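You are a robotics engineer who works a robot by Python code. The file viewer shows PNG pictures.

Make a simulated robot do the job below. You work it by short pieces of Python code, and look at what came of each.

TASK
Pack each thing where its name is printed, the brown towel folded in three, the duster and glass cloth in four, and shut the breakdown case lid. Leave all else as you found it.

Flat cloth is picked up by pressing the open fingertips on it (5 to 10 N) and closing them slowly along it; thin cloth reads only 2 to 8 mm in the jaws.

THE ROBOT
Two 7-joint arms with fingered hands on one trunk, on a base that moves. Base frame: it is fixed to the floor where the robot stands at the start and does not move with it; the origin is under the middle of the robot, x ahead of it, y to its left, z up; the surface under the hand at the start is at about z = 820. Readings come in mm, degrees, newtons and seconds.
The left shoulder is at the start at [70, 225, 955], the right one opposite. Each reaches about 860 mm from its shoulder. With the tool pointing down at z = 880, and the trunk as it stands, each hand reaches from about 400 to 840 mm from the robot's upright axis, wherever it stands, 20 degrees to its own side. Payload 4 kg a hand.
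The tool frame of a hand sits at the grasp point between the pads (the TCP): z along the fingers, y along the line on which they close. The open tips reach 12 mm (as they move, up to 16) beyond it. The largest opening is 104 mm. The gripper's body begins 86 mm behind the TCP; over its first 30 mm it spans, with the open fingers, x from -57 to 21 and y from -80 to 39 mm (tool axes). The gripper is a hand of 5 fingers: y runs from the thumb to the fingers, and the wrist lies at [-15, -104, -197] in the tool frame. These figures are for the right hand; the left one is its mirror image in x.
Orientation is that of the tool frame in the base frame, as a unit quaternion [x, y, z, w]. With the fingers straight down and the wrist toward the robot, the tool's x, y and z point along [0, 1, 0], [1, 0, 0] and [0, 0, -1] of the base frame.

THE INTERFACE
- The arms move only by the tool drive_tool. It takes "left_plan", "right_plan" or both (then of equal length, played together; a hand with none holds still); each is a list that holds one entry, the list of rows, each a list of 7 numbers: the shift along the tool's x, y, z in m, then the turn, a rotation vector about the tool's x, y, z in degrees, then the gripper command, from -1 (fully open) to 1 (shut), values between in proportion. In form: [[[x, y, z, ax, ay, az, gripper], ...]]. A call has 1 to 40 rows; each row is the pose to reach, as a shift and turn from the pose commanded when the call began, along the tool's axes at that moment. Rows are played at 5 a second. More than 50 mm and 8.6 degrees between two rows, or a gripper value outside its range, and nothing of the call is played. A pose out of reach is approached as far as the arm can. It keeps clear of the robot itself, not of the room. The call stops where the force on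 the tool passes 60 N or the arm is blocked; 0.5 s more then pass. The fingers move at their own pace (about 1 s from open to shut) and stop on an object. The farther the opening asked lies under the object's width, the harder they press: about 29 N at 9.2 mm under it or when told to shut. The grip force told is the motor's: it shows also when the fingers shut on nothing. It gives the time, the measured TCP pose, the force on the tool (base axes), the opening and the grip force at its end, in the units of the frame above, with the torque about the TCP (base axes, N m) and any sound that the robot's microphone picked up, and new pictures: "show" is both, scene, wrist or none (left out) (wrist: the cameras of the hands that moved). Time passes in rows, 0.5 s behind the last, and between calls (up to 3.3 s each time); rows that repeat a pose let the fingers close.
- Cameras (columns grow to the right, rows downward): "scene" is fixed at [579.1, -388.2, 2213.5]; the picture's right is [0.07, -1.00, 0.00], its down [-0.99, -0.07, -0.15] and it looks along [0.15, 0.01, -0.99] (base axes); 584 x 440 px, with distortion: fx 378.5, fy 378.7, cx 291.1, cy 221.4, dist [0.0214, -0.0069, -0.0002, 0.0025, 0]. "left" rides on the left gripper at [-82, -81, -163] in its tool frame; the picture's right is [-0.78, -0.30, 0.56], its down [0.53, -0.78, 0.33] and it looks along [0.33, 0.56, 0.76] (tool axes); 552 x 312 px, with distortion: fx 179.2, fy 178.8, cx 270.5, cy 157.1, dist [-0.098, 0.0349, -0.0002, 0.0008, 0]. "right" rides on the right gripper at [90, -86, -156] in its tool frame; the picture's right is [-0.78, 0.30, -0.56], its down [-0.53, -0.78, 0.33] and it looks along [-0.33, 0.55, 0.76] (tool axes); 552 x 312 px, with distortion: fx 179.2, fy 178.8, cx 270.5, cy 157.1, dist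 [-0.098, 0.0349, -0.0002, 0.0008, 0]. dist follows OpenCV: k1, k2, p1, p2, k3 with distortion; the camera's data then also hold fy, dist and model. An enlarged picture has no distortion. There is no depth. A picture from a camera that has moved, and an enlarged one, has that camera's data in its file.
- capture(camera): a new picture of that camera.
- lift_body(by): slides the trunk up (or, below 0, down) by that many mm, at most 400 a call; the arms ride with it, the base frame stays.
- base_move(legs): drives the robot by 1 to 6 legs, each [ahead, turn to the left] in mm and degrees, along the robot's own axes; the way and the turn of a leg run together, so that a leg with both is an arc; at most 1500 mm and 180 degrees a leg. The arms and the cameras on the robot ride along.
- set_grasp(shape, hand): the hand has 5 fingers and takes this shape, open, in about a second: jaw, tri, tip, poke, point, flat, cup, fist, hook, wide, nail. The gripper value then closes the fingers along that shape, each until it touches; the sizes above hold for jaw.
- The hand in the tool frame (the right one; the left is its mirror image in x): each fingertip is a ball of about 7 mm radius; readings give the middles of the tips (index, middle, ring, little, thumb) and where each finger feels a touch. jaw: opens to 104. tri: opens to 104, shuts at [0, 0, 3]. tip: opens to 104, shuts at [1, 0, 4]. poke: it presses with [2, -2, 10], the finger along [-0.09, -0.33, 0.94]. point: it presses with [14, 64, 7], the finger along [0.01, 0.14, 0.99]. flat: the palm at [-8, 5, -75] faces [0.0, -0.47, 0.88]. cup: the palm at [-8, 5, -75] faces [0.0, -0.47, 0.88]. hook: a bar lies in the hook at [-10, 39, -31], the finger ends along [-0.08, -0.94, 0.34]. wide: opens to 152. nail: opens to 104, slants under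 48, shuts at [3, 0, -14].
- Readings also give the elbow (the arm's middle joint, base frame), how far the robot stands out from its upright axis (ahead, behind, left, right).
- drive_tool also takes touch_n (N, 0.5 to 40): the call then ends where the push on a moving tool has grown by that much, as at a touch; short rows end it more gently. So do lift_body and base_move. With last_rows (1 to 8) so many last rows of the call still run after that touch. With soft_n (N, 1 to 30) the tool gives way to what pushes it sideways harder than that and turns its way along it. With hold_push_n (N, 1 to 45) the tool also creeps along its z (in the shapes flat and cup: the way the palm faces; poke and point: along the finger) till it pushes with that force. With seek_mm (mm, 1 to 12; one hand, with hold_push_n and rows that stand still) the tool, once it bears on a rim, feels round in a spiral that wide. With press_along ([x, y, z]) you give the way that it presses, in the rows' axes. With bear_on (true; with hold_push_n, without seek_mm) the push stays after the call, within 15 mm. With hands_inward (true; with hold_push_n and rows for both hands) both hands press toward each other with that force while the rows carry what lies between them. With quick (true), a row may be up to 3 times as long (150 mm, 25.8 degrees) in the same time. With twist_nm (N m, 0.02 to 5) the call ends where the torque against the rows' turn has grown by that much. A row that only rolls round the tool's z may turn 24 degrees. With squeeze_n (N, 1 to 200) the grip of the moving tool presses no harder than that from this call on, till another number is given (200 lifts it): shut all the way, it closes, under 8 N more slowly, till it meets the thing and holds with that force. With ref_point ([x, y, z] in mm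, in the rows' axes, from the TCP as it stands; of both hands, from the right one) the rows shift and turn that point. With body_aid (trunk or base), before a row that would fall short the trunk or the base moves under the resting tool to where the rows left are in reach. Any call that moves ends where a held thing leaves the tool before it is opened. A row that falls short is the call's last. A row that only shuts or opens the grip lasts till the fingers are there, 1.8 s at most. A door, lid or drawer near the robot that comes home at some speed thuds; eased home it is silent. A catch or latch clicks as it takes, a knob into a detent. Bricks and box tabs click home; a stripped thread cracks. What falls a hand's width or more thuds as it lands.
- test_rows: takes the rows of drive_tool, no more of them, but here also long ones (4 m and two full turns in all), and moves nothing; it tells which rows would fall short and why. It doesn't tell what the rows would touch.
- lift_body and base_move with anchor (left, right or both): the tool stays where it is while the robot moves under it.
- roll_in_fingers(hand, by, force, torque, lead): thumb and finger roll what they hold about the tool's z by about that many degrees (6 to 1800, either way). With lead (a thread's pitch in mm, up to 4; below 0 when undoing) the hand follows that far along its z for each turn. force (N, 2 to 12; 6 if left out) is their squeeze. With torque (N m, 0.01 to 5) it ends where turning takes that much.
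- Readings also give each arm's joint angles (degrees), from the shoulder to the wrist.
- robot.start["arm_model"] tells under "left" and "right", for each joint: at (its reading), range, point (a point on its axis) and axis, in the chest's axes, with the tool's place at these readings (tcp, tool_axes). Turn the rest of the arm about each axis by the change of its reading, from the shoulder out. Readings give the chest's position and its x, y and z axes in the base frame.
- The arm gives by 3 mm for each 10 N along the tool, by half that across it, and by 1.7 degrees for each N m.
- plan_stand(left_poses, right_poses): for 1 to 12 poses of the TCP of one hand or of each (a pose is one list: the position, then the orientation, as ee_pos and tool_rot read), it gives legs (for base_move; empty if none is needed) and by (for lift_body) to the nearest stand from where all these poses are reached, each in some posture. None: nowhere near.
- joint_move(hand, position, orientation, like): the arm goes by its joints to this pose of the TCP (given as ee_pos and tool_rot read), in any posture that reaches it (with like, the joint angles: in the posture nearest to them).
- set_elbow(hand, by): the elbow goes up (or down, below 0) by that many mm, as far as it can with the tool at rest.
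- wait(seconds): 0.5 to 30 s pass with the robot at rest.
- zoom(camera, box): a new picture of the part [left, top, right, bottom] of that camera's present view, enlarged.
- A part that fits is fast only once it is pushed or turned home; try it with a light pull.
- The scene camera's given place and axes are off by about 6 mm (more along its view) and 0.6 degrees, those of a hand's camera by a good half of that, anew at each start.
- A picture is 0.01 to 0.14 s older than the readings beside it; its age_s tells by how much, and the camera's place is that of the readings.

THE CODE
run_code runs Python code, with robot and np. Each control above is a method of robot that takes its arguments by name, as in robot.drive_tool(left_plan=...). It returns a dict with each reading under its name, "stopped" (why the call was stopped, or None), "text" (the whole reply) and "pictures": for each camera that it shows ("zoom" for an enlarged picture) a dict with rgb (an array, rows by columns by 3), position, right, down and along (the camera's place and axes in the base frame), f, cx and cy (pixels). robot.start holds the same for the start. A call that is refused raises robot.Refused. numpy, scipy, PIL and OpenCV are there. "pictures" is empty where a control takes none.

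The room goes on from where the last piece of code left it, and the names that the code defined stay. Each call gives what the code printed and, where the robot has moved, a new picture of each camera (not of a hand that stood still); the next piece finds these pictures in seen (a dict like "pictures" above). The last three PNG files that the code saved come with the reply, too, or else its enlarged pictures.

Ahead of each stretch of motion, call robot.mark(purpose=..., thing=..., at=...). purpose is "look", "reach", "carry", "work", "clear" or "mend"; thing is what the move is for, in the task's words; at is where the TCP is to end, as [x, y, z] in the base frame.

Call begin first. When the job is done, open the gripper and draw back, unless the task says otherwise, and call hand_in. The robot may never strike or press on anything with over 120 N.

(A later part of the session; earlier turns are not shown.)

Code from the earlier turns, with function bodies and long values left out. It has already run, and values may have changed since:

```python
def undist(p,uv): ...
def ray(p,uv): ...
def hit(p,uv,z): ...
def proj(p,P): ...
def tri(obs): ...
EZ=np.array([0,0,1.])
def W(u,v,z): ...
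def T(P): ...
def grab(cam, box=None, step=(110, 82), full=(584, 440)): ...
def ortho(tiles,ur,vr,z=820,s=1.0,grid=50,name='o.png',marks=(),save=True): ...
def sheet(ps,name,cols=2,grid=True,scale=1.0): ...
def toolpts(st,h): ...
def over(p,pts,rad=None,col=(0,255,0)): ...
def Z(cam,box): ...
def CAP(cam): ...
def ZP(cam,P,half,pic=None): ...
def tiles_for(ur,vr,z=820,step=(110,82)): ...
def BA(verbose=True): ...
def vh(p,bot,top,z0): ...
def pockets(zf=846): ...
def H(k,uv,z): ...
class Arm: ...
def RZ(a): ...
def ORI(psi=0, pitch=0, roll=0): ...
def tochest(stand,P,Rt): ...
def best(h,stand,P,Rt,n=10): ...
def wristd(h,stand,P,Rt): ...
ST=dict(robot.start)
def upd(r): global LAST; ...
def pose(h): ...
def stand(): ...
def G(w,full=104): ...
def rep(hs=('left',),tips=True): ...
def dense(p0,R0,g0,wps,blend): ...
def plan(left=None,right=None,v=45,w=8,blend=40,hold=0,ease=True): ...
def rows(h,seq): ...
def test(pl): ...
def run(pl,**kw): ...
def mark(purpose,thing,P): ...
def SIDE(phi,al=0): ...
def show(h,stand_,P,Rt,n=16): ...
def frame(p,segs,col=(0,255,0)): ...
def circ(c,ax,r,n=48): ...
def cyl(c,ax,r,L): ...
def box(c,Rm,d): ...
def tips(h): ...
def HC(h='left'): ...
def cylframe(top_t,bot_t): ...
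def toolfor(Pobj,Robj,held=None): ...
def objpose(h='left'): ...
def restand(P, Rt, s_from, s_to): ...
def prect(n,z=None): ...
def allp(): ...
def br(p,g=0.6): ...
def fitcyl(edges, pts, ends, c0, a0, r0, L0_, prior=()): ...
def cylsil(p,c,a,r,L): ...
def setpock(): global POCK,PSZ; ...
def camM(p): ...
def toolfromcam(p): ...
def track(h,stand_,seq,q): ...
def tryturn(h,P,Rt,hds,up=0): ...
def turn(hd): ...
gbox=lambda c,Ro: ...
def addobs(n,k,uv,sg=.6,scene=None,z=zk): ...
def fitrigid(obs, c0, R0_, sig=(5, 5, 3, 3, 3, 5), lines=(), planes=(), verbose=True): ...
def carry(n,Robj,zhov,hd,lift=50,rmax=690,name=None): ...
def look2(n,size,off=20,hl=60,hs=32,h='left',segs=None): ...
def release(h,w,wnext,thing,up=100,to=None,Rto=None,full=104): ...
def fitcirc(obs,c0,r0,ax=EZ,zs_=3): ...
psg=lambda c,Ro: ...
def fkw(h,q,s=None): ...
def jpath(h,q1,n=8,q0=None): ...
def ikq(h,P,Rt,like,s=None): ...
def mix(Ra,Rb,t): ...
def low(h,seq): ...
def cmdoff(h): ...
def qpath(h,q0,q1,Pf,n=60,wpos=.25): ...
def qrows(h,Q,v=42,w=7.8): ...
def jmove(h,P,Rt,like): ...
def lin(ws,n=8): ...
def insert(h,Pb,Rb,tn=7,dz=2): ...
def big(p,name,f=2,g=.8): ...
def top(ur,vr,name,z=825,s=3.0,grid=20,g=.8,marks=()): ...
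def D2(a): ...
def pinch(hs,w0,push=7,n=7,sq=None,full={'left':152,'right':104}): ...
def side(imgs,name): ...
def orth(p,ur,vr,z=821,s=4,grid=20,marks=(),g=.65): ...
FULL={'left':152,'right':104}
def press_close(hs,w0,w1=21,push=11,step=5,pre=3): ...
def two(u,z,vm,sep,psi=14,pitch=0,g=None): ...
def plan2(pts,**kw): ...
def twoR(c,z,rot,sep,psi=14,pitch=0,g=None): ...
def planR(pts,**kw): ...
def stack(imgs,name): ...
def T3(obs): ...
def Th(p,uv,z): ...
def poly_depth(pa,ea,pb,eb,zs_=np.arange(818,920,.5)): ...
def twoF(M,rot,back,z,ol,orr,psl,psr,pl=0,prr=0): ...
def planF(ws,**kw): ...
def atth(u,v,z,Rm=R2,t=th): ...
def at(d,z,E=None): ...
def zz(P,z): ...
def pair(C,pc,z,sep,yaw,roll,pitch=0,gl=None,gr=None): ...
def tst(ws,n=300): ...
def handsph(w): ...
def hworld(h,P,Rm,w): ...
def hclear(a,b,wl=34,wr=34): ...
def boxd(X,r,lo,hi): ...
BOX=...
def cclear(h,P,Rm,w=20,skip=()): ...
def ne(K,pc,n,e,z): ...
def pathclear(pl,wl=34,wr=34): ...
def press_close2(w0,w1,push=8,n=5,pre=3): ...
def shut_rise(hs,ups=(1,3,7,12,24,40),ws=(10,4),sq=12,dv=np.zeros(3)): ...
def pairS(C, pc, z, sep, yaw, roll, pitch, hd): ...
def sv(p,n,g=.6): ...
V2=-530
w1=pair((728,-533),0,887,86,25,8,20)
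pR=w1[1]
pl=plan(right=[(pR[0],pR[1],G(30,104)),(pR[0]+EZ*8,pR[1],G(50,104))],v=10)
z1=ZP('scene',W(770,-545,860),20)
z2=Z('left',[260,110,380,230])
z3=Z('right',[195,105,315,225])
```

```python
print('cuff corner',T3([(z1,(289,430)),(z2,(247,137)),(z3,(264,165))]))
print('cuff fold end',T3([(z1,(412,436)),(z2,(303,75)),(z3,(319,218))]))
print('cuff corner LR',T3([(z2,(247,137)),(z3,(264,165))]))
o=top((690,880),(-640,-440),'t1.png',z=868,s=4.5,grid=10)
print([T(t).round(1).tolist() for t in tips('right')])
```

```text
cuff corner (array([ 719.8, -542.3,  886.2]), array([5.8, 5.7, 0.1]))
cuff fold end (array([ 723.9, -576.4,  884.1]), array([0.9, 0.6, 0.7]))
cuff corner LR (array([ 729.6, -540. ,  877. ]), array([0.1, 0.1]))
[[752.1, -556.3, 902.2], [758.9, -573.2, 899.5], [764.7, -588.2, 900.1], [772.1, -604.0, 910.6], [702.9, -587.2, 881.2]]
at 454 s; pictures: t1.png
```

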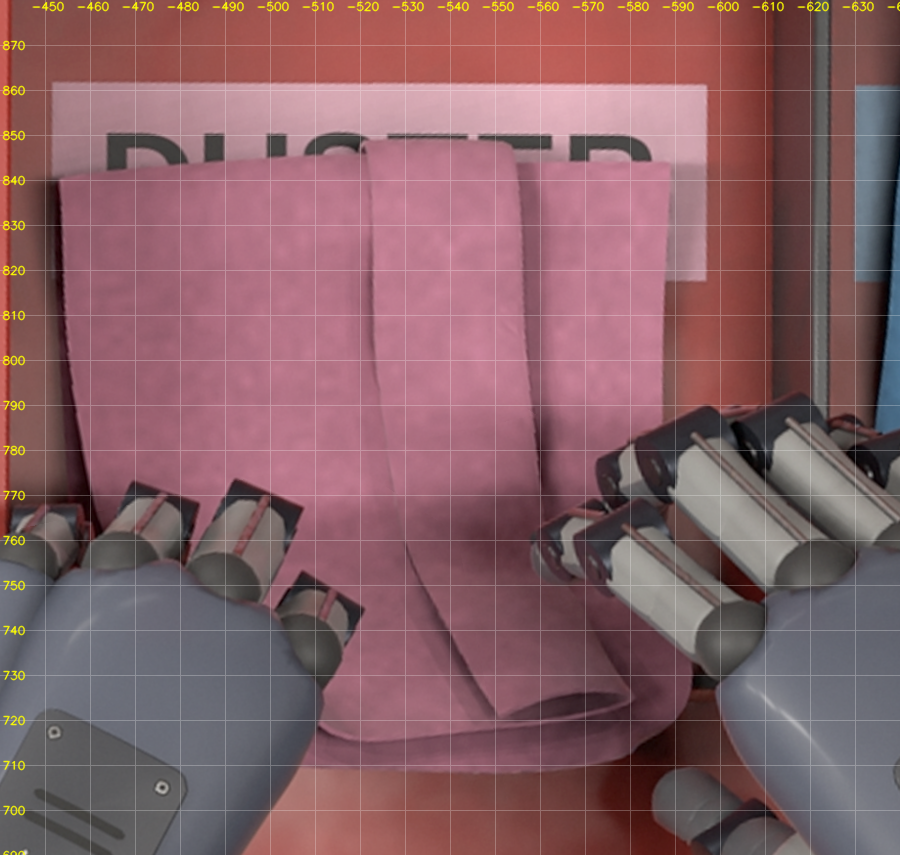

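```python
ti=np.array([7.0,30.9,3.8]);L0=pose('left')
TIPS40=np.array(ST['right_fingertips'])
for psi,pit,ro in [(25,20,8),(35,20,8),(45,20,5),(45,15,0),(55,15,0),(40,25,5)]:
    Rm=ORI(psi,pit,ro);P=W(735,-530,881)-Rm@ti;P2=W(735,-590,881)-Rm@ti
    print(psi,pit,ro,hclear(L0,(P,Rm),5,41),cclear('right',P,Rm,41),cclear('right',P2,Rm,41),[T(P+Rm@t).round().tolist() for t in TIPS40])
print('bend',T3([(z2,(222,157)),(z3,(277,150))]), T3([(z1,(233,250)),(z2,(222,157))]))
```

```text
25 20 8 (np.float64(9.2), 1, 1) ('divU', 6.3) ('divV', 5.1) [[735.0, -530.0, 881.0], [742.0, -547.0, 878.0], [747.0, -562.0, 879.0], [755.0, -578.0, 890.0], [686.0, -561.0, 860.0]]
35 20 8 (np.float64(8.3), 1, 1) ('divU', 6.4) ('divV', 5.1) [[735.0, -530.0, 881.0], [745.0, -545.0, 878.0], [753.0, -559.0, 879.0], [763.0, -574.0, 890.0], [692.0, -569.0, 860.0]]
45 20 5 (np.float64(7.0), 1, 1) ('divU', 6.5) ('divU', 6.5) [[735.0, -530.0, 881.0], [747.0, -544.0, 879.0], [757.0, -556.0, 881.0], [769.0, -568.0, 892.0], [699.0, -576.0, 860.0]]
45 15 0 (np.float64(2.9), 2, 2) ('divU', 6.8) ('divU', 6.8) [[735.0, -530.0, 881.0], [747.0, -544.0, 881.0], [756.0, -557.0, 884.0], [768.0, -568.0, 897.0], [698.0, -577.0, 866.0]]
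55 15 0 (np.float64(2.4), 2, 2) ('divU', 6.9) ('divU', 6.9) [[735.0, -530.0, 881.0], [749.0, -542.0, 881.0], [761.0, -553.0, 884.0], [774.0, -561.0, 897.0], [707.0, -583.0, 866.0]]
40 25 5 (np.float64(8.4), 1, 1) ('divU', 6.3) ('divU', 6.3) [[735.0, -530.0, 881.0], [746.0, -545.0, 879.0], [755.0, -558.0, 880.0], [765.0, -572.0, 892.0], [697.0, -571.0, 855.0]]
bend (array([ 757.2, -532.6,  859.3]), array([5.2, 5.2])) (array([ 761.6, -533.7,  848. ]), array([0., 0.]))
at 454 s; pictures: none, as the robot has not moved
```

```python
Rm=ORI(50,20,5);g45=G(50,104)
wp=[(W(745,-531,893)-Rm@ti,Rm,g45),(W(739,-528,874)-Rm@ti,Rm,g45),(W(739,-560,874)-Rm@ti,Rm,g45),(W(738,-588,875)-Rm@ti,Rm,g45)]
pl=plan(right=wp,v=[20,10,10,10],blend=5)
print(len(pl['right']),min(hclear(L0,p,5,41)[0] for p in pl['right']),min(cclear('right',p[0],p[1],41)[::-1] for p in pl['right']));r=test(pl)
if 'every row' in r['text']:
    mark('mend','duster',wp[-1][0]);r=run(pl)
    rep(('left','right'))
    z1=ZP('scene',W(770,-555,860),20);sv(z1,'s.png',.7)
    z2=Z('left',[260,110,380,230]);sv(z2,'l.png',.6)
    z3=Z('right',[215,105,335,225]);sv(z3,'r.png',.55)
```

```text
12 6.0 (2.8, 'divU')
12 rows: every row is in reach
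right fingertips at the last pose, as now bent (base frame): [[635.0, -700.0, 876.0], [646.0, -712.0, 874.0], [657.0, -724.0, 877.0], [666.0, -738.0, 888.0], [592.0, -744.0, 854.0]]
t 456.8 stopped: None stand [160.9, -278.7, -14.8, 1184.0]
left uvz [ 728.  -489.4  886.7] psi -25.1 z [0.26, -0.27, -0.93] F [ 1.4 -1.   2.5] w 5.3 gf 14.2 q [78, 17, -102, 96, 16, -60, 97] elb [608.0, -82.0, 1112.0]
   tips [[-6.2, 8.7, 3.4], [11.1, 9.1, 2.5], [26.9, 3.6, -0.8], [42.0, 5.6, -12.3], [-1.4, -5.2, 0.3]]
right uvz [ 724.7 -615.7  867.6] psi 49.8 z [0.16, 0.32, -0.94] F [-0.1  1.6  0.1] w 48.4 gf 0.1 q [66, 44, -79, 66, 133, -48, -70] elb [340.0, -780.0, 1085.0]
   tips [[5.5, 32.3, 3.9], [-11.1, 32.2, 3.9], [-27.3, 32.6, 0.4], [-42.4, 34.8, -12.1], [0.3, -33.1, 3.6]]
    right joints allow a turn about the tool's z of [30.0, -50.0]
at 457 s; pictures: scene, right, s.png, l.png, r.png
```

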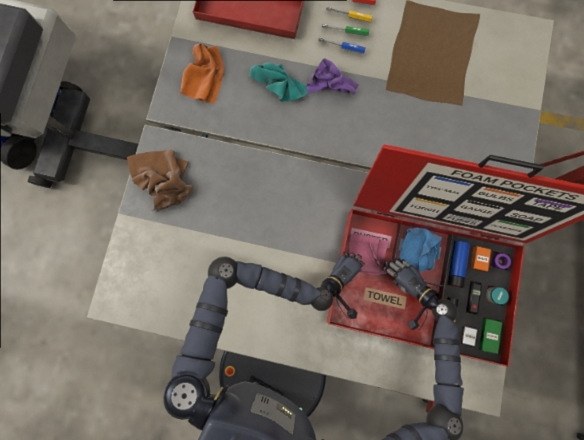

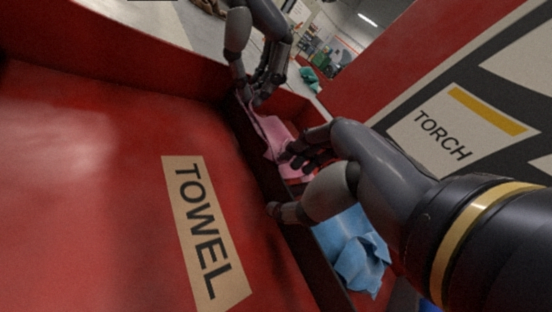

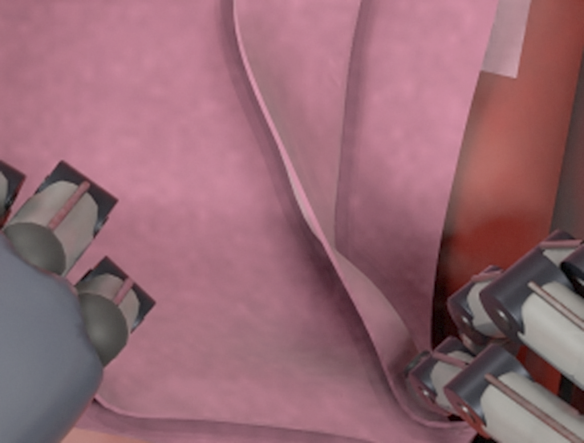

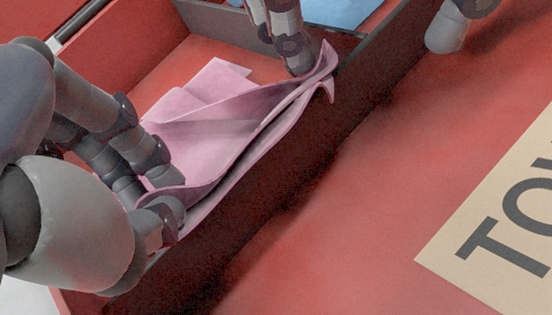

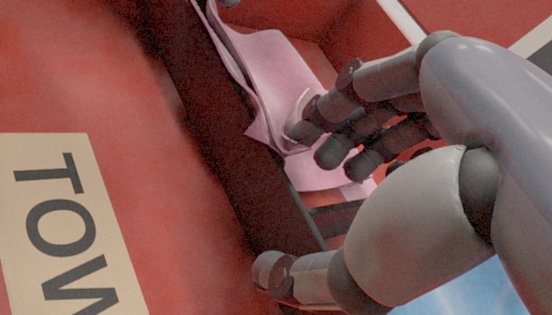

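```python
z2=Z('left',[295,115,355,165]);sv(z2,'l.png',.6)
z3=Z('right',[245,130,315,185]);sv(z3,'r.png',.55)
z1=ZP('scene',W(730,-580,870),11);sv(z1,'s.png',.7)
print([T(t).round(1).tolist() for t in tips('right')])
```

```text
[[740.6, -587.9, 875.5], [753.5, -598.3, 874.2], [765.8, -609.1, 876.3], [776.9, -620.9, 887.6], [705.0, -638.1, 852.8]]
at 457 s; pictures: l.png, r.png, s.png
```

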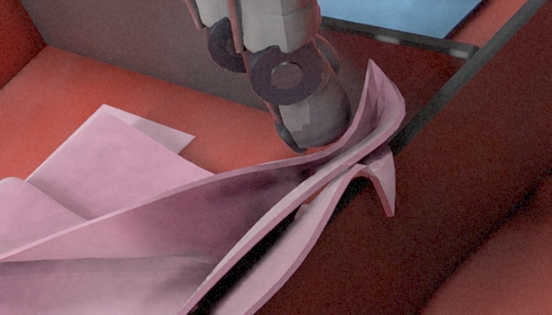

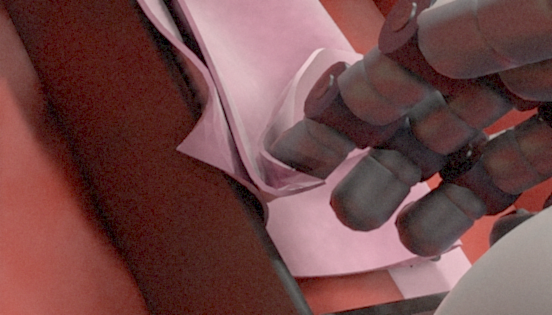

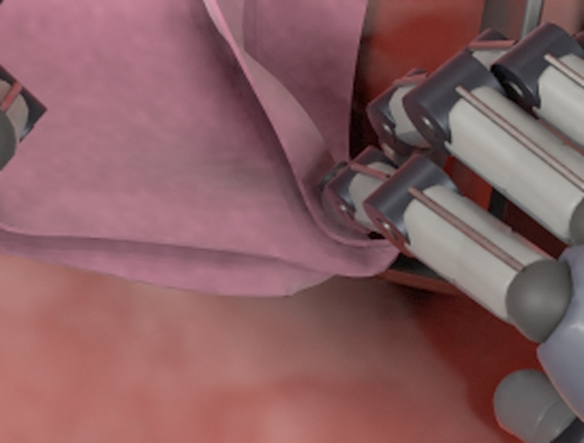

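```python
Rm=ORI(45,20,5)
wp=[(W(744,-593,885)-Rm@ti,Rm,g45),(W(742,-585,903)-Rm@ti,Rm,g45),(W(738,-550,900)-Rm@ti,Rm,g45)]
pl=plan(right=wp,v=[12,18,20],blend=8)
print(len(pl['right']),min(hclear(L0,p,5,48)[0] for p in pl['right']),min(cclear('right',p[0],p[1],48)[::-1] for p in pl['right']));r=test(pl)
if 'every row' in r['text']:
    mark('mend','duster',wp[-1][0]);r=run(pl)
    z1=ZP('scene',W(770,-555,860),20);sv(z1,'s.png',.7)
    z2=Z('left',[270,110,370,200]);sv(z2,'l.png',.6)
    z3=Z('right',[225,125,335,225]);sv(z3,'r.png',.55)
```

```text
5 25.3 (9.1, 'divV')
5 rows: every row is in reach
right fingertips at the last pose, as now bent (base frame): [[640.0, -662.0, 900.0], [651.0, -676.0, 899.0], [660.0, -689.0, 902.0], [668.0, -703.0, 912.0], [594.0, -703.0, 879.0]]
at 458 s; pictures: scene, right, s.png, l.png, r.png
```

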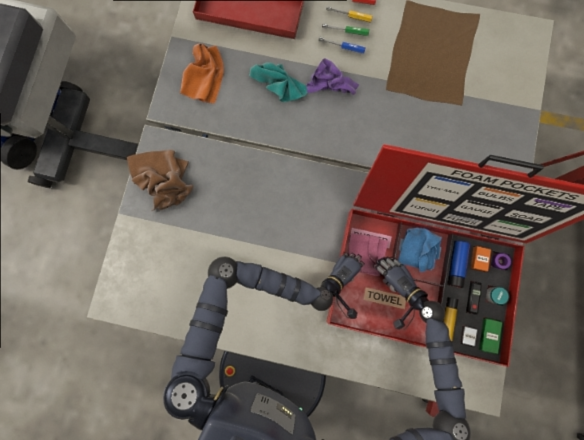

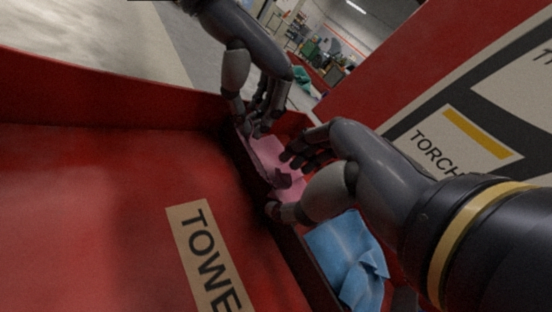

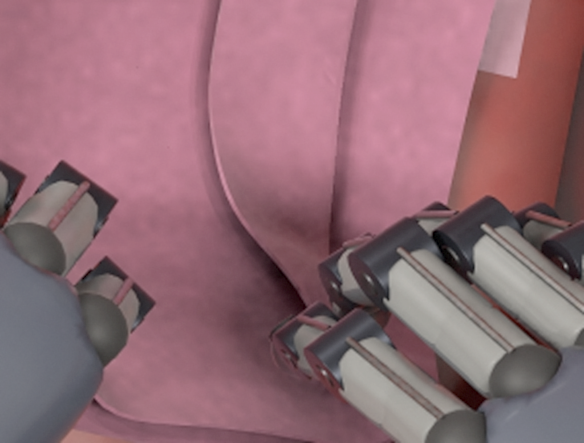

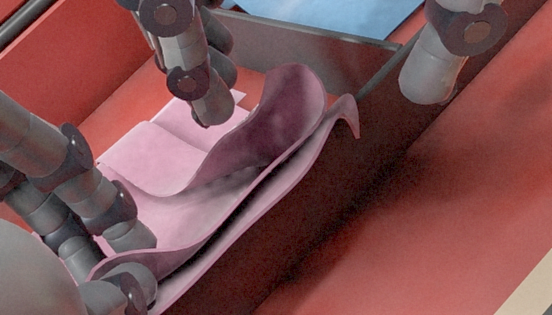

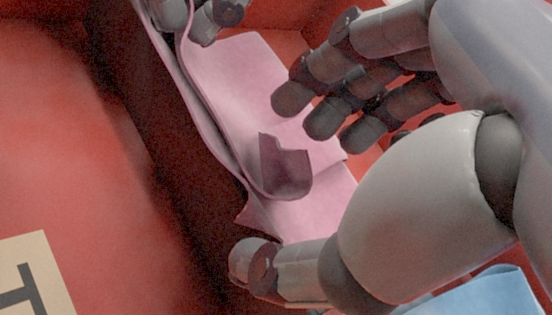

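```python
print('B corner',T3([(z2,(268,70)),(z3,(307,149))]),T3([(z2,(298,65)),(z3,(307,149))]),T3([(z2,(268,70)),(z3,(282,149))]),T3([(z2,(249,112)),(z3,(278,137))]),T3([(z2,(249,112)),(z3,(260,133))]))
print('A corner',T3([(z2,(358,138)),(z3,(235,222))]))
print('A top',T3([(z2,(347,95)),(z3,(283,243))]))
print('B end right',T3([(z2,(326,110)),(z3,(300,198))]),T3([(z2,(315,130)),(z3,(275,198))]))
print([T(t).round(1).tolist() for t in tips('right')])
```

```text
B corner (array([ 734.3, -571.5,  899.6]), array([0., 0.])) (array([ 722.6, -574.2,  904.9]), array([2.2, 2.2])) (array([ 726.8, -568.3,  900.4]), array([4.2, 4.2])) (array([ 736.4, -559.3,  890.1]), array([0.5, 0.5])) (array([ 729.2, -556.5,  892.6]), array([3.3, 3.3]))
A corner (array([ 715.9, -579.4,  865.9]), array([0., 0.]))
A top (array([ 732.2, -593.9,  867.2]), array([0., 0.]))
B end right (array([ 732.2, -582.3,  878.2]), array([6.3, 6.3])) (array([ 734.1, -576.5,  869.4]), array([3.5, 3.5]))
[[739.3, -549.6, 900.3], [751.3, -561.0, 898.9], [762.8, -572.7, 901.0], [773.2, -585.2, 912.2], [699.8, -597.1, 878.1]]
at 458 s; pictures: none, as the robot has not moved
```

```python
def tipsw(w):
    h=w/2;return np.array([[6,7.5+h,4],[-11,7.5+h,4],[-27.3,8+h,0.3],[-42.4,10+h,-12],[0,-8-h,3.3]])
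def ati(u,v,z,Rm,w,i=0,h='right'):
    t=tipsw(w)[i]*([-1,1,1] if h=='left' else 1);return (W(u,v,z)-Rm@t,Rm,G(w,FULL[h]))
Rm=ORI(22,35,6)
wp=[ati(720,-546,905,ORI(30,28,6),45),ati(714,-548,890,Rm,42),ati(724,-557,886,Rm,40),ati(738,-567,884,Rm,36),ati(746,-567,880,Rm,28)]
for p,w_ in zip(wp,(45,42,40,36,28)): print([T(p[0]+p[1]@t).round().tolist() for t in tipsw(w_)],hclear(L0,p,5,w_),cclear('right',p[0],p[1],w_))
pl=plan(right=wp,v=[15,12,8,8,6],blend=4);r=test(pl)
```

```text
[[720.0, -546.0, 905.0], [729.0, -560.0, 903.0], [737.0, -575.0, 905.0], [742.0, -591.0, 916.0], [677.0, -578.0, 877.0]] (np.float64(27.3), 2, 1) ('divU', 29.7)
[[714.0, -548.0, 890.0], [721.0, -563.0, 889.0], [727.0, -579.0, 890.0], [729.0, -596.0, 900.0], [673.0, -571.0, 857.0]] (np.float64(33.2), 1, 1) ('divU', 15.4)
[[724.0, -557.0, 886.0], [731.0, -572.0, 885.0], [737.0, -588.0, 886.0], [739.0, -605.0, 896.0], [684.0, -580.0, 854.0]] (np.float64(37.3), 1, 1) ('divU', 10.9)
[[738.0, -567.0, 884.0], [745.0, -582.0, 883.0], [751.0, -598.0, 884.0], [753.0, -615.0, 894.0], [701.0, -588.0, 855.0]] (np.float64(45.1), 1, 1) ('divU', 12.1)
[[746.0, -567.0, 880.0], [753.0, -582.0, 879.0], [759.0, -598.0, 880.0], [761.0, -615.0, 890.0], [715.0, -586.0, 855.0]] (np.float64(45.6), 1, 1) ('divU', 4.0)
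11 rows: every row is in reach
right fingertips at the last pose, as now bent (base frame): [[653.0, -679.0, 886.0], [658.0, -695.0, 885.0], [661.0, -711.0, 887.0], [660.0, -728.0, 897.0], [602.0, -696.0, 849.0]]
at 458 s; pictures: scene
```

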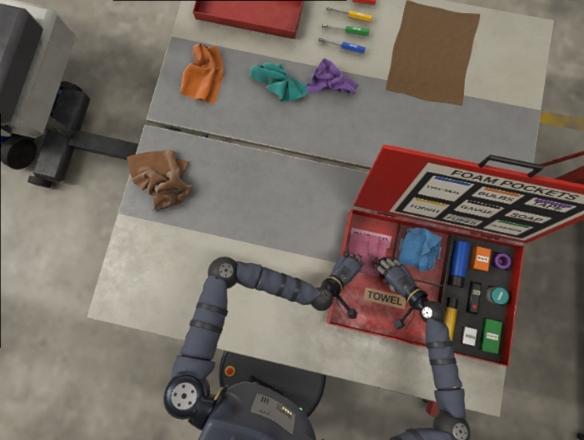

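```python
wp=[ati(733,-543,915,ORI(38,24,6),47),ati(712,-540,912,ORI(26,33,6),45),ati(711,-543,890,Rm,42),ati(723,-554,886,Rm,40),ati(736,-566,884,Rm,36),ati(743,-567,881,Rm,31)]
pl=plan(right=wp,v=[15,15,14,9,8,6],blend=5);r=test(pl)
print(len(pl['right']),min(hclear(L0,p,5,45)[0] for p in pl['right']))
if 'every row' in r['text']:
    mark('mend','duster',wp[-1][0]);r=run(pl)
    rep(('right',))
    z1=ZP('scene',W(770,-565,860),20);sv(z1,'s.png',.7)
    z2=Z('left',[280,110,380,200]);sv(z2,'l.png',.6)
    z3=Z('right',[235,125,325,215]);sv(z3,'r.png',.55)
```

```text
12 rows: every row is in reach
right fingertips at the last pose, as now bent (base frame): [[649.0, -679.0, 886.0], [654.0, -695.0, 885.0], [657.0, -711.0, 887.0], [656.0, -728.0, 897.0], [598.0, -696.0, 849.0]]
12 20.4
t 461.0 stopped: None stand [160.9, -278.6, -14.8, 1184.5]
right uvz [ 726.8 -581.3  871.1] psi 22.0 z [0.49, 0.3, -0.82] F [-0.9 -0.6  0.5] w 31.9 gf 0.0 q [63, 53, -90, 92, 97, 3, -20] elb [294.0, -805.0, 1087.0]
   tips [[6.2, 22.7, 3.6], [-11.3, 23.1, 4.1], [-27.6, 22.7, -0.1], [-43.1, 25.1, -12.5], [0.2, -23.4, 3.1]]
    right joints allow a turn about the tool's z of [0.0, 0.0]
at 461 s; pictures: scene, right, s.png, l.png, r.png
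```

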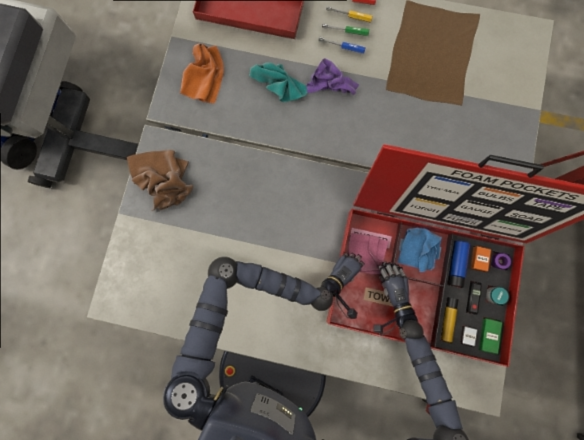

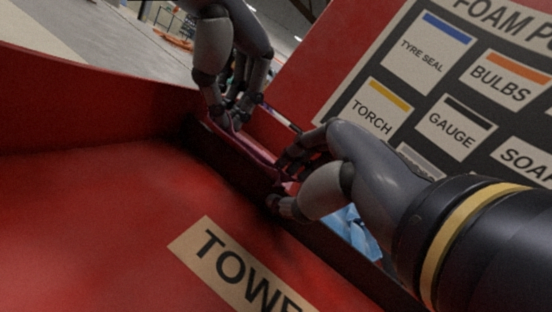

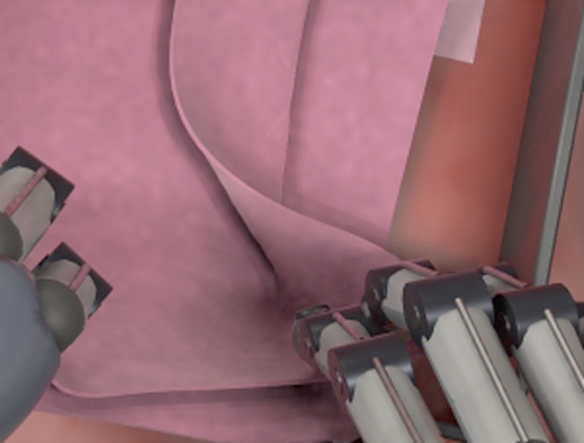

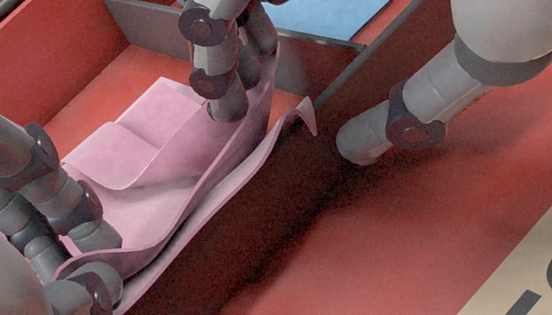

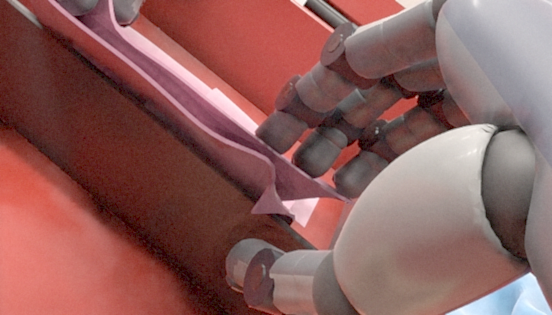

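```python
print('Bcorner',T3([(z2,(279,42)),(z3,(352,200))]))
print('Acorner',T3([(z2,(316,136)),(z3,(252,212))]))
print('B end by scene/left');poly_depth(z1,[(100,396),(200,391),(300,383),(330,379)],z2,[(160,240),(185,207),(215,163),(245,125),(265,95),(275,65)],np.arange(850,900,.5))
print('B end by left/right');poly_depth(z2,[(185,207),(215,163),(245,125),(262,100),(274,70)],z3,[(120,40),(180,85),(230,122),(280,157),(320,183),(352,200)],np.arange(850,900,.5))
print('A end');poly_depth(z2,[(190,232),(225,195),(260,160),(280,125),(298,112)],z3,[(100,55),(150,100),(195,125),(235,148),(265,157),(274,180)],np.arange(850,900,.5))
print([T(t).round(1).tolist() for t in tips('right')])
o=top((700,860),(-640,-480),'t1.png',z=868,s=5.5,grid=10)
```

```text
Bcorner (array([ 752. , -604.1,  878.8]), array([0.6, 0.6]))
Acorner (array([ 717.7, -578.5,  866.7]), array([0.2, 0.2]))
B end by scene/left
(100, 396) [ 717.2 -519.8  887. ] 0.4
(200, 391) [ 723.6 -543.2  885.5] 0.5
(300, 383) [ 730.9 -566.8  882.5] 0.5
(330, 379) [ 733.5 -573.9  881.5] 0.3
B end by left/right
(185, 207) [ 723.4 -527.6  882. ] 0.2
(215, 163) [ 729.4 -546.9  880.5] 0.2
(245, 125) [ 731.5 -564.4  881. ] 0.5
(262, 100) [ 734.7 -576.5  880.5] 0.4
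(274, 70) [ 742.5 -591.   879.5] 0.4
A end
(190, 232) [ 724.1 -524.3  871.5] 0.3
(225, 195) [ 721.6 -540.8  874.5] 0.4
(260, 160) [ 717.1 -555.5  879. ] 0.2
(280, 125) [ 718.2 -568.3  882.5] 0.1
(298, 112) [ 719.9 -577.5  879. ] 0.7
[[743.2, -567.6, 881.6], [751.2, -583.2, 880.1], [755.7, -599.3, 882.0], [758.0, -616.2, 892.3], [710.4, -587.4, 855.2]]
at 461 s; pictures: t1.png
```

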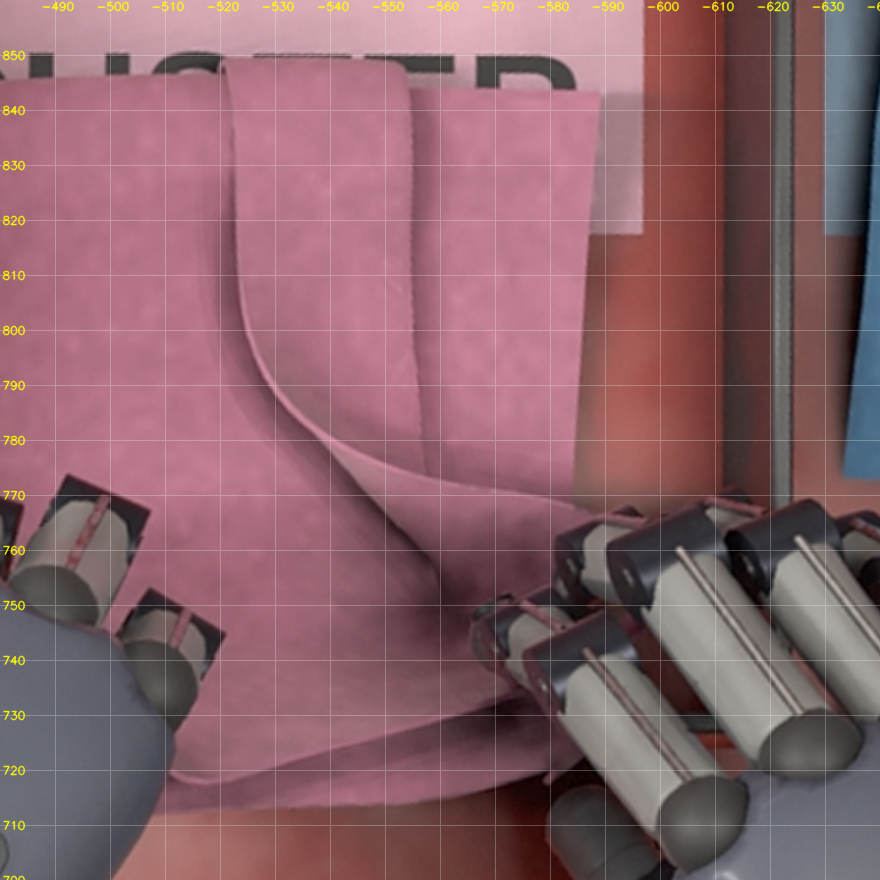

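```python
wp=[ati(746,-553,879,ORI(22,30,6),31),ati(742,-552,879,ORI(22,24,6),16),ati(738,-560,882,ORI(22,20,6),8),ati(739,-571,886,ORI(22,20,6),4)]
for p,w_ in zip(wp,(31,16,8,4)): print([T(p[0]+p[1]@t).round().tolist() for t in tipsw(w_)],hclear(L0,p,5,w_),cclear('right',p[0],p[1],w_))
pl=plan(right=wp,v=[8,4,5,6],w=3,blend=3);r=test(pl)
if 'every row' in r['text']:
    mark('mend','duster',wp[-1][0]);r=run(pl)
    rep(('right',))
    z1=ZP('scene',W(750,-565,870),16);sv(z1,'s.png',.7)
    z2=Z('left',[290,110,370,190]);sv(z2,'l.png',.6)
    z3=Z('right',[240,135,320,215]);sv(z3,'r.png',.55)
```

```text
[[746.0, -553.0, 879.0], [753.0, -568.0, 877.0], [759.0, -584.0, 879.0], [762.0, -600.0, 890.0], [711.0, -574.0, 856.0]] (np.float64(31.5), 1, 1) ('divU', 8.2)
[[742.0, -552.0, 879.0], [749.0, -567.0, 877.0], [755.0, -583.0, 879.0], [759.0, -599.0, 890.0], [718.0, -568.0, 866.0]] (np.float64(18.7), 32, 32) ('divU', 1.6)
[[738.0, -560.0, 882.0], [745.0, -575.0, 880.0], [751.0, -591.0, 882.0], [755.0, -607.0, 893.0], [720.0, -574.0, 874.0]] (np.float64(18.3), 32, 32) ('divU', 3.1)
[[739.0, -571.0, 886.0], [746.0, -586.0, 884.0], [752.0, -602.0, 886.0], [756.0, -618.0, 897.0], [724.0, -583.0, 879.0]] (np.float64(28.4), 32, 32) ('divU', 6.0)
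9 rows: every row is in reach
right fingertips at the last pose, as now bent (base frame): [[648.0, -680.0, 890.0], [653.0, -696.0, 888.0], [656.0, -712.0, 891.0], [658.0, -730.0, 901.0], [608.0, -695.0, 875.0]]
t 463.3 stopped: None stand [160.8, -278.8, -14.8, 1186.1]
right uvz [ 731.5 -580.7  885.3] psi 21.8 z [0.28, 0.23, -0.93] F [-0.9  2.1 -0.3] w 6.5 gf 11.9 q [97, 43, -129, 91, 136, 2, -32] elb [358.0, -786.0, 1204.0]
   tips [[6.2, 8.4, 2.0], [-10.6, 7.8, 2.3], [-26.5, 5.3, -0.1], [-43.6, 7.4, -12.0], [0.8, -6.1, 0.9]]
    right joints allow a turn about the tool's z of [20.0, -150.0]
at 463 s; pictures: scene, right, s.png, l.png, r.png
```

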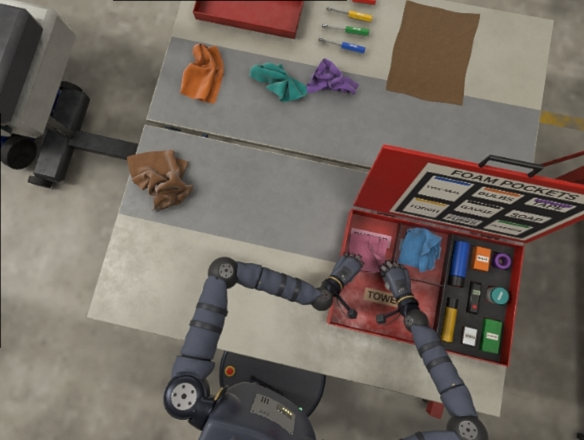

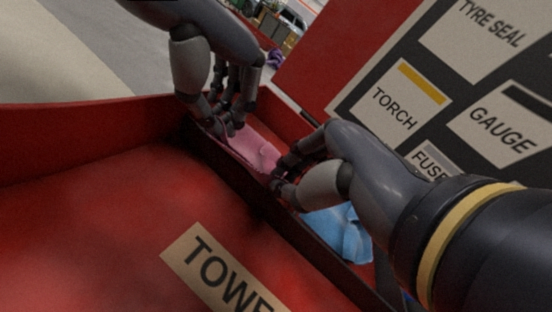

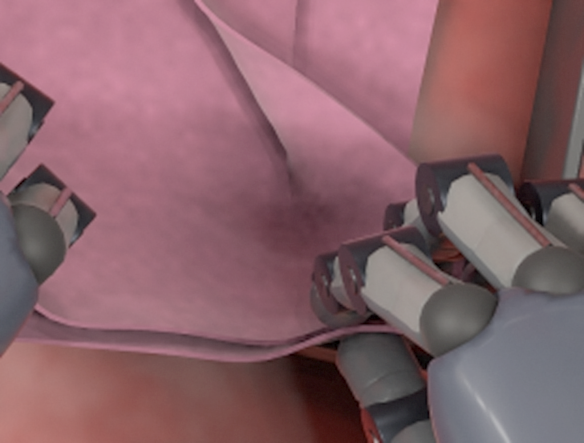

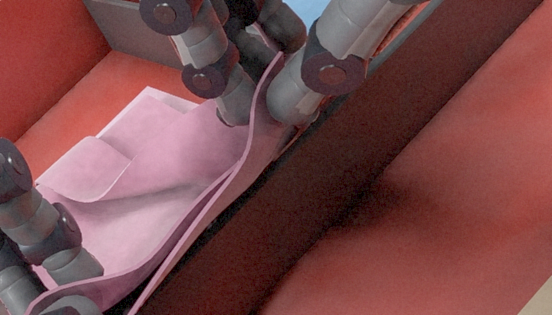

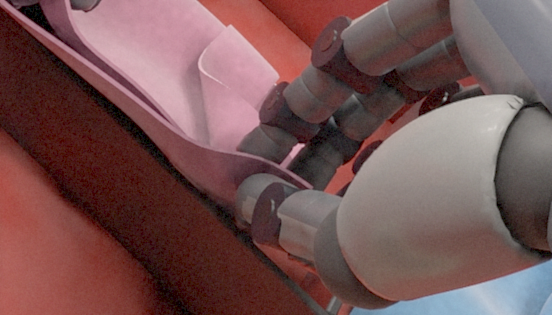

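```python
pRr=pose('right');pl={'right':[(pRr[0],pRr[1],1.0)]};r=run(pl,squeeze_n=14)
ws=[pair((742,-535),0,910,93,24,7,18),pair((765,-535),0,975,96,25,8,15)]
pl=planF(ws,v=[12,22],blend=15);print(len(pl['left']),pathclear(pl,5,5),min(cclear('left',p[0],p[1],5)[::-1] for p in pl['left']));r=test(pl)
if 'every row' in r['text']:
    mark('mend','duster',ws[-1][1][0]);r=run(pl)
    rep(('left','right'))
    z1=ZP('scene',W(790,-545,900),24);sv(z1,'s.png',.7)
    z2=Z('left',[260,110,420,270]);sv(z2,'l.png',.6)
    z3=Z('right',[170,110,320,260]);sv(z3,'r.png',.55)
```

```text
7 (np.float64(29.0), 0) (7.4, 'leftwall')
7 rows: every row is in reach
left fingertips at the last pose, as now bent (base frame): [[681.0, -615.0, 974.0], [690.0, -601.0, 972.0], [696.0, -585.0, 972.0], [705.0, -571.0, 982.0], [673.0, -602.0, 973.0]]
right fingertips at the last pose, as now bent (base frame): [[667.0, -689.0, 974.0], [672.0, -707.0, 973.0], [672.0, -724.0, 972.0], [676.0, -740.0, 982.0], [655.0, -699.0, 972.0]]
t 466.0 stopped: None stand [161.0, -278.8, -14.8, 1184.7]
left uvz [ 766.  -487.7  975.5] psi -25.1 z [0.17, -0.24, -0.96] F [ 0.5 -4.1  1. ] w 5.3 gf 14.4 q [89, 18, -97, 91, 38, -58, 83] elb [617.0, -78.0, 1175.0]
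   tips [[-6.2, 8.7, 3.4], [11.1, 9.1, 2.5], [26.9, 3.6, -0.8], [42.0, 5.6, -12.3], [-1.4, -5.2, 0.3]]
right uvz [ 765.2 -582.5  975.1] psi 25.0 z [0.18, 0.23, -0.96] F [-0.9  2.3 -1.1] w 2.5 gf 13.8 q [104, 40, -122, 83, 131, -20, -23] elb [367.0, -774.0, 1238.0]
   tips [[5.1, 8.2, 4.1], [-11.6, 6.7, 2.1], [-27.0, 2.0, 0.2], [-41.5, 4.0, -12.4], [0.8, -6.3, 1.9]]
    left joints allow a turn about the tool's z of [40.0, -110.0]
    right joints allow a turn about the tool's z of [10.0, -80.0]
at 466 s; pictures: scene, right, left, s.png, l.png, r.png
```

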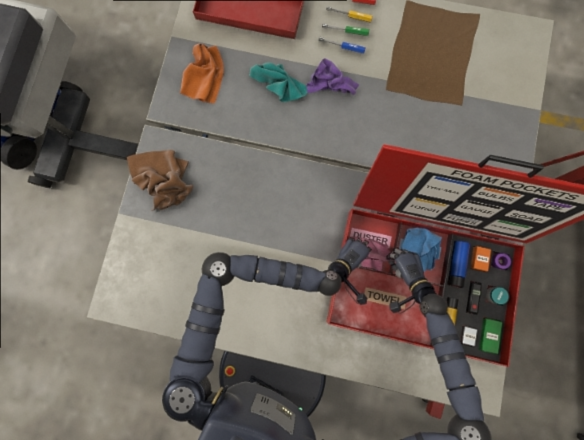

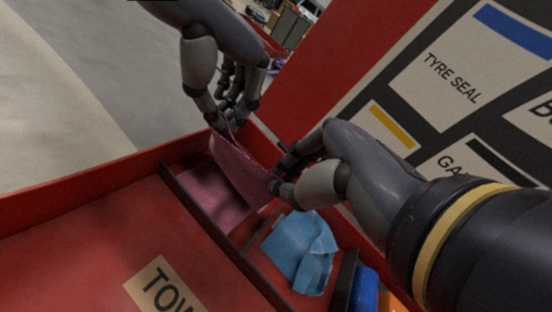

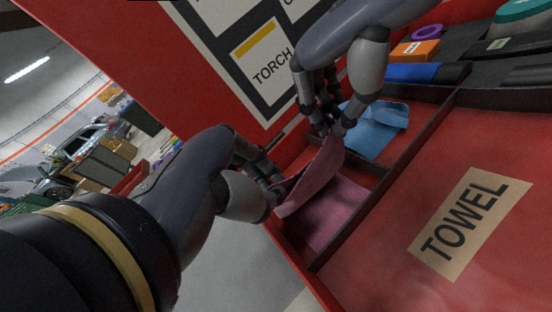

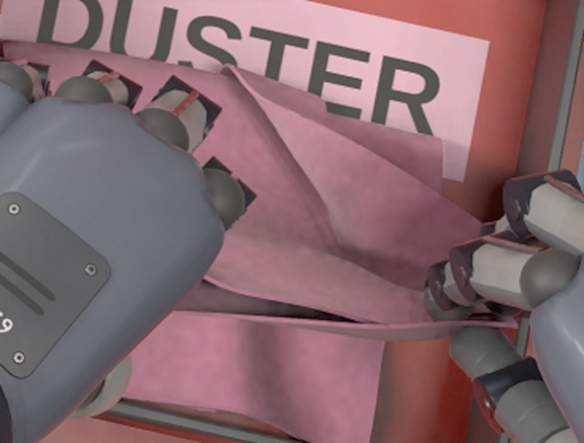

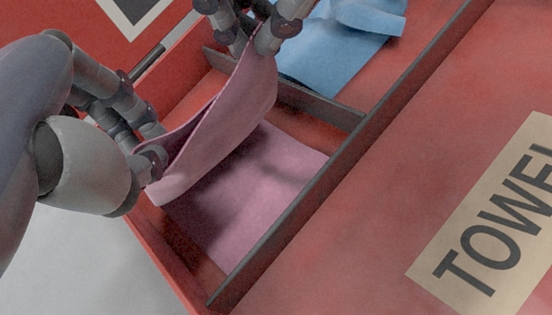

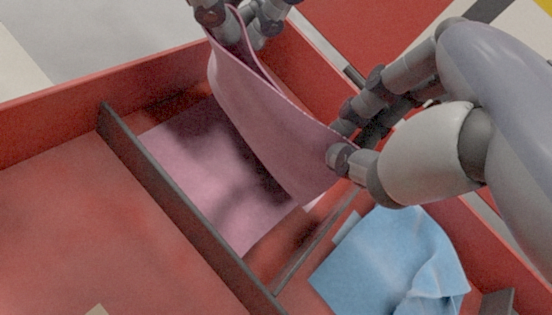

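```python
ws=[pair((778,-533),0,1040,93,26,8,13),pair((775,-533),0,1108,93,26,8,12)]
pl=planF(ws,v=[26,24],blend=15);print(len(pl['left']),pathclear(pl,5,5),min(cclear('left',p[0],p[1],5)[::-1] for p in pl['left']));r=test(pl)
if 'every row' in r['text']:
    mark('mend','duster',ws[-1][1][0]);r=run(pl)
    rep(('left','right'))
    z1=ZP('scene',W(790,-545,980),26);sv(z1,'s.png',.7)
    z2=Z('left',[260,110,420,270]);sv(z2,'l.png',.6)
    z3=Z('right',[170,110,320,260]);sv(z3,'r.png',.55)
```

```text
7 (np.float64(32.3), 6) (87.9, 'leftwall')
7 rows: every row is in reach
left fingertips at the last pose, as now bent (base frame): [[691.0, -616.0, 1106.0], [700.0, -601.0, 1105.0], [706.0, -586.0, 1104.0], [715.0, -572.0, 1114.0], [682.0, -603.0, 1105.0]]
right fingertips at the last pose, as now bent (base frame): [[677.0, -690.0, 1106.0], [681.0, -705.0, 1105.0], [681.0, -722.0, 1105.0], [686.0, -738.0, 1115.0], [665.0, -698.0, 1105.0]]
t 468.1 stopped: None stand [161.1, -278.3, -14.8, 1184.8]
left uvz [ 774.7 -486.3 1107.4] psi -25.7 z [0.12, -0.21, -0.97] F [ 0.9 -2.2  0.9] w 5.3 gf 14.1 q [101, 17, -90, 86, 60, -64, 68] elb [610.0, -82.0, 1247.0]
   tips [[-6.2, 8.7, 3.4], [11.1, 9.1, 2.5], [26.9, 3.6, -0.8], [42.0, 5.6, -12.3], [-1.4, -5.2, 0.3]]
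right uvz [ 774.7 -579.3 1108.1] psi 26.0 z [0.12, 0.22, -0.97] F [-1.7  1.2 -1. ] w 2.5 gf 13.6 q [117, 37, -119, 76, 135, -38, -18] elb [365.0, -756.0, 1300.0]
   tips [[5.1, 8.2, 4.1], [-11.6, 6.7, 2.1], [-27.0, 2.0, 0.2], [-41.5, 4.0, -12.4], [0.8, -6.3, 1.9]]
    left joints allow a turn about the tool's z of [110.0, -90.0]
    right joints allow a turn about the tool's z of [150.0, -60.0]
at 470 s; pictures: scene, right, left, s.png, l.png, r.png
```

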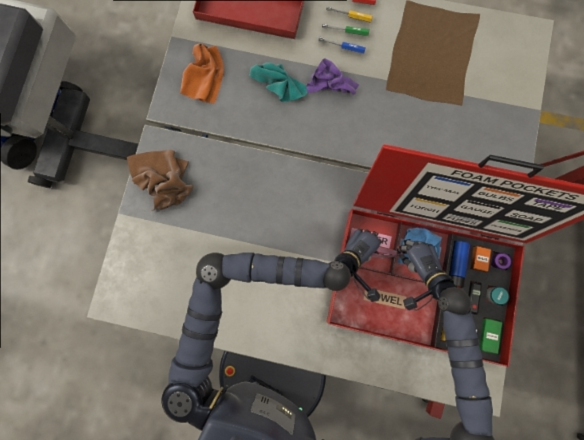

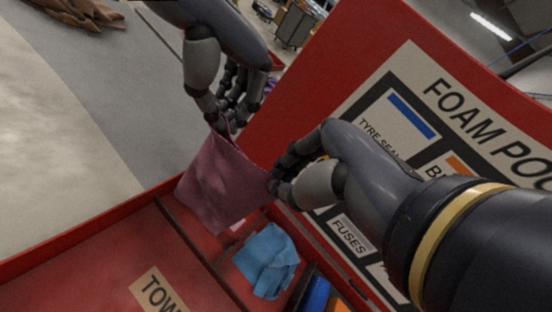

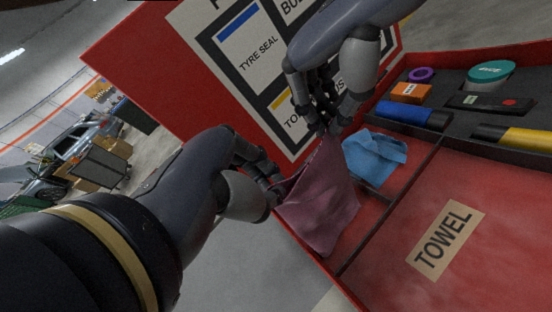

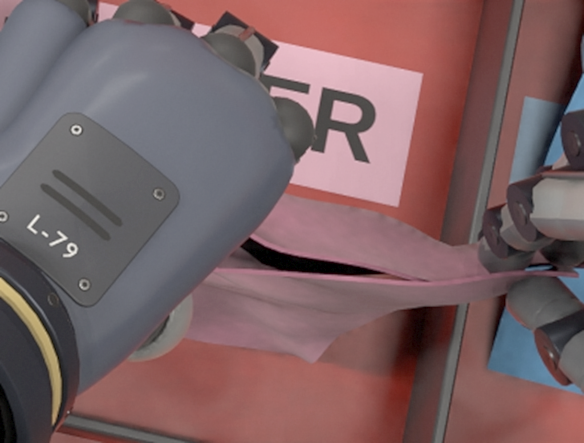

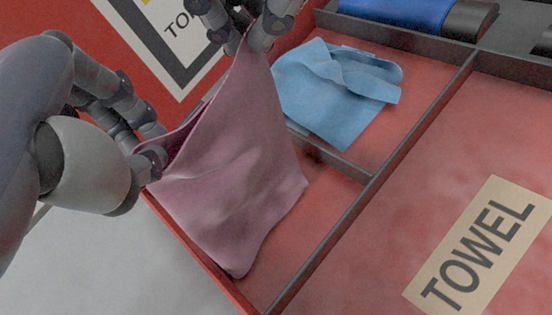

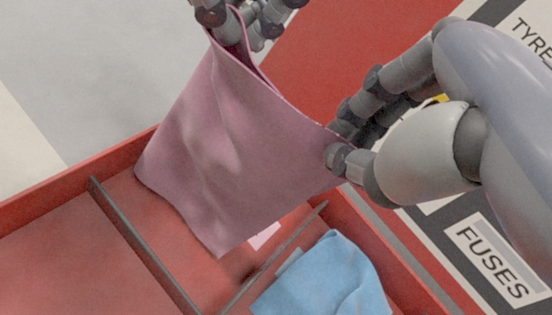

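```python
V1=-533
ws=[pair((756,V1),0,1098,93,26,8,12),pair((756,V1),0,1086,93,26,8,12),pair((778,V1),0,1074,93,26,8,13),pair((826,V1),0,1032,93,25,8,17),pair((872,V1),0,982,93,24,8,22)]
pl=planF(ws,v=[12,10,14,20,20],blend=8);print(len(pl['left']),pathclear(pl,5,2),min(cclear('left',p[0],p[1],5)[1] for p in pl['left']),min(cclear('right',p[0],p[1],5)[1] for p in pl['right']));r=test(pl)
if 'every row' in r['text']:
    mark('work','duster',ws[-1][0][0]);r=run(pl)
    rep(('left','right'),False)
    a=HC('left');b=HC('right');big(a,'l.png',2,.8);big(b,'r.png',2,.8)
    o=top((700,940),(-660,-420),'t1.png',z=830,s=3)
```

```text
13 (np.float64(31.9), 0) 31.6 31.6
13 rows: every row is in reach
left fingertips at the last pose, as now bent (base frame): [[787.0, -632.0, 982.0], [796.0, -617.0, 981.0], [802.0, -601.0, 980.0], [809.0, -587.0, 990.0], [779.0, -619.0, 979.0]]
right fingertips at the last pose, as now bent (base frame): [[774.0, -706.0, 982.0], [777.0, -721.0, 981.0], [777.0, -738.0, 980.0], [779.0, -755.0, 989.0], [762.0, -713.0, 978.0]]
t 473.4 stopped: None stand [161.0, -278.4, -14.8, 1184.5]
left uvz [ 872.8 -486.4  982.2] psi -24.4 z [0.29, -0.27, -0.92] F [-0.1 -2.   2.1] w 5.3 gf 13.5 q [86, 15, -96, 71, 36, -43, 74] elb [615.0, -95.0, 1163.0]
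right uvz [ 872.1 -579.7  982.2] psi 24.4 z [0.28, 0.28, -0.92] F [-0.4  0.4  0.6] w 1.6 gf 13.6 q [89, 27, -101, 52, 138, -29, -41] elb [430.0, -719.0, 1173.0]
    left joints allow a turn about the tool's z of [30.0, -80.0]
    right joints allow a turn about the tool's z of [30.0, -20.0]
at 473 s; pictures: scene, right, left, l.png, r.png, t1.png
```

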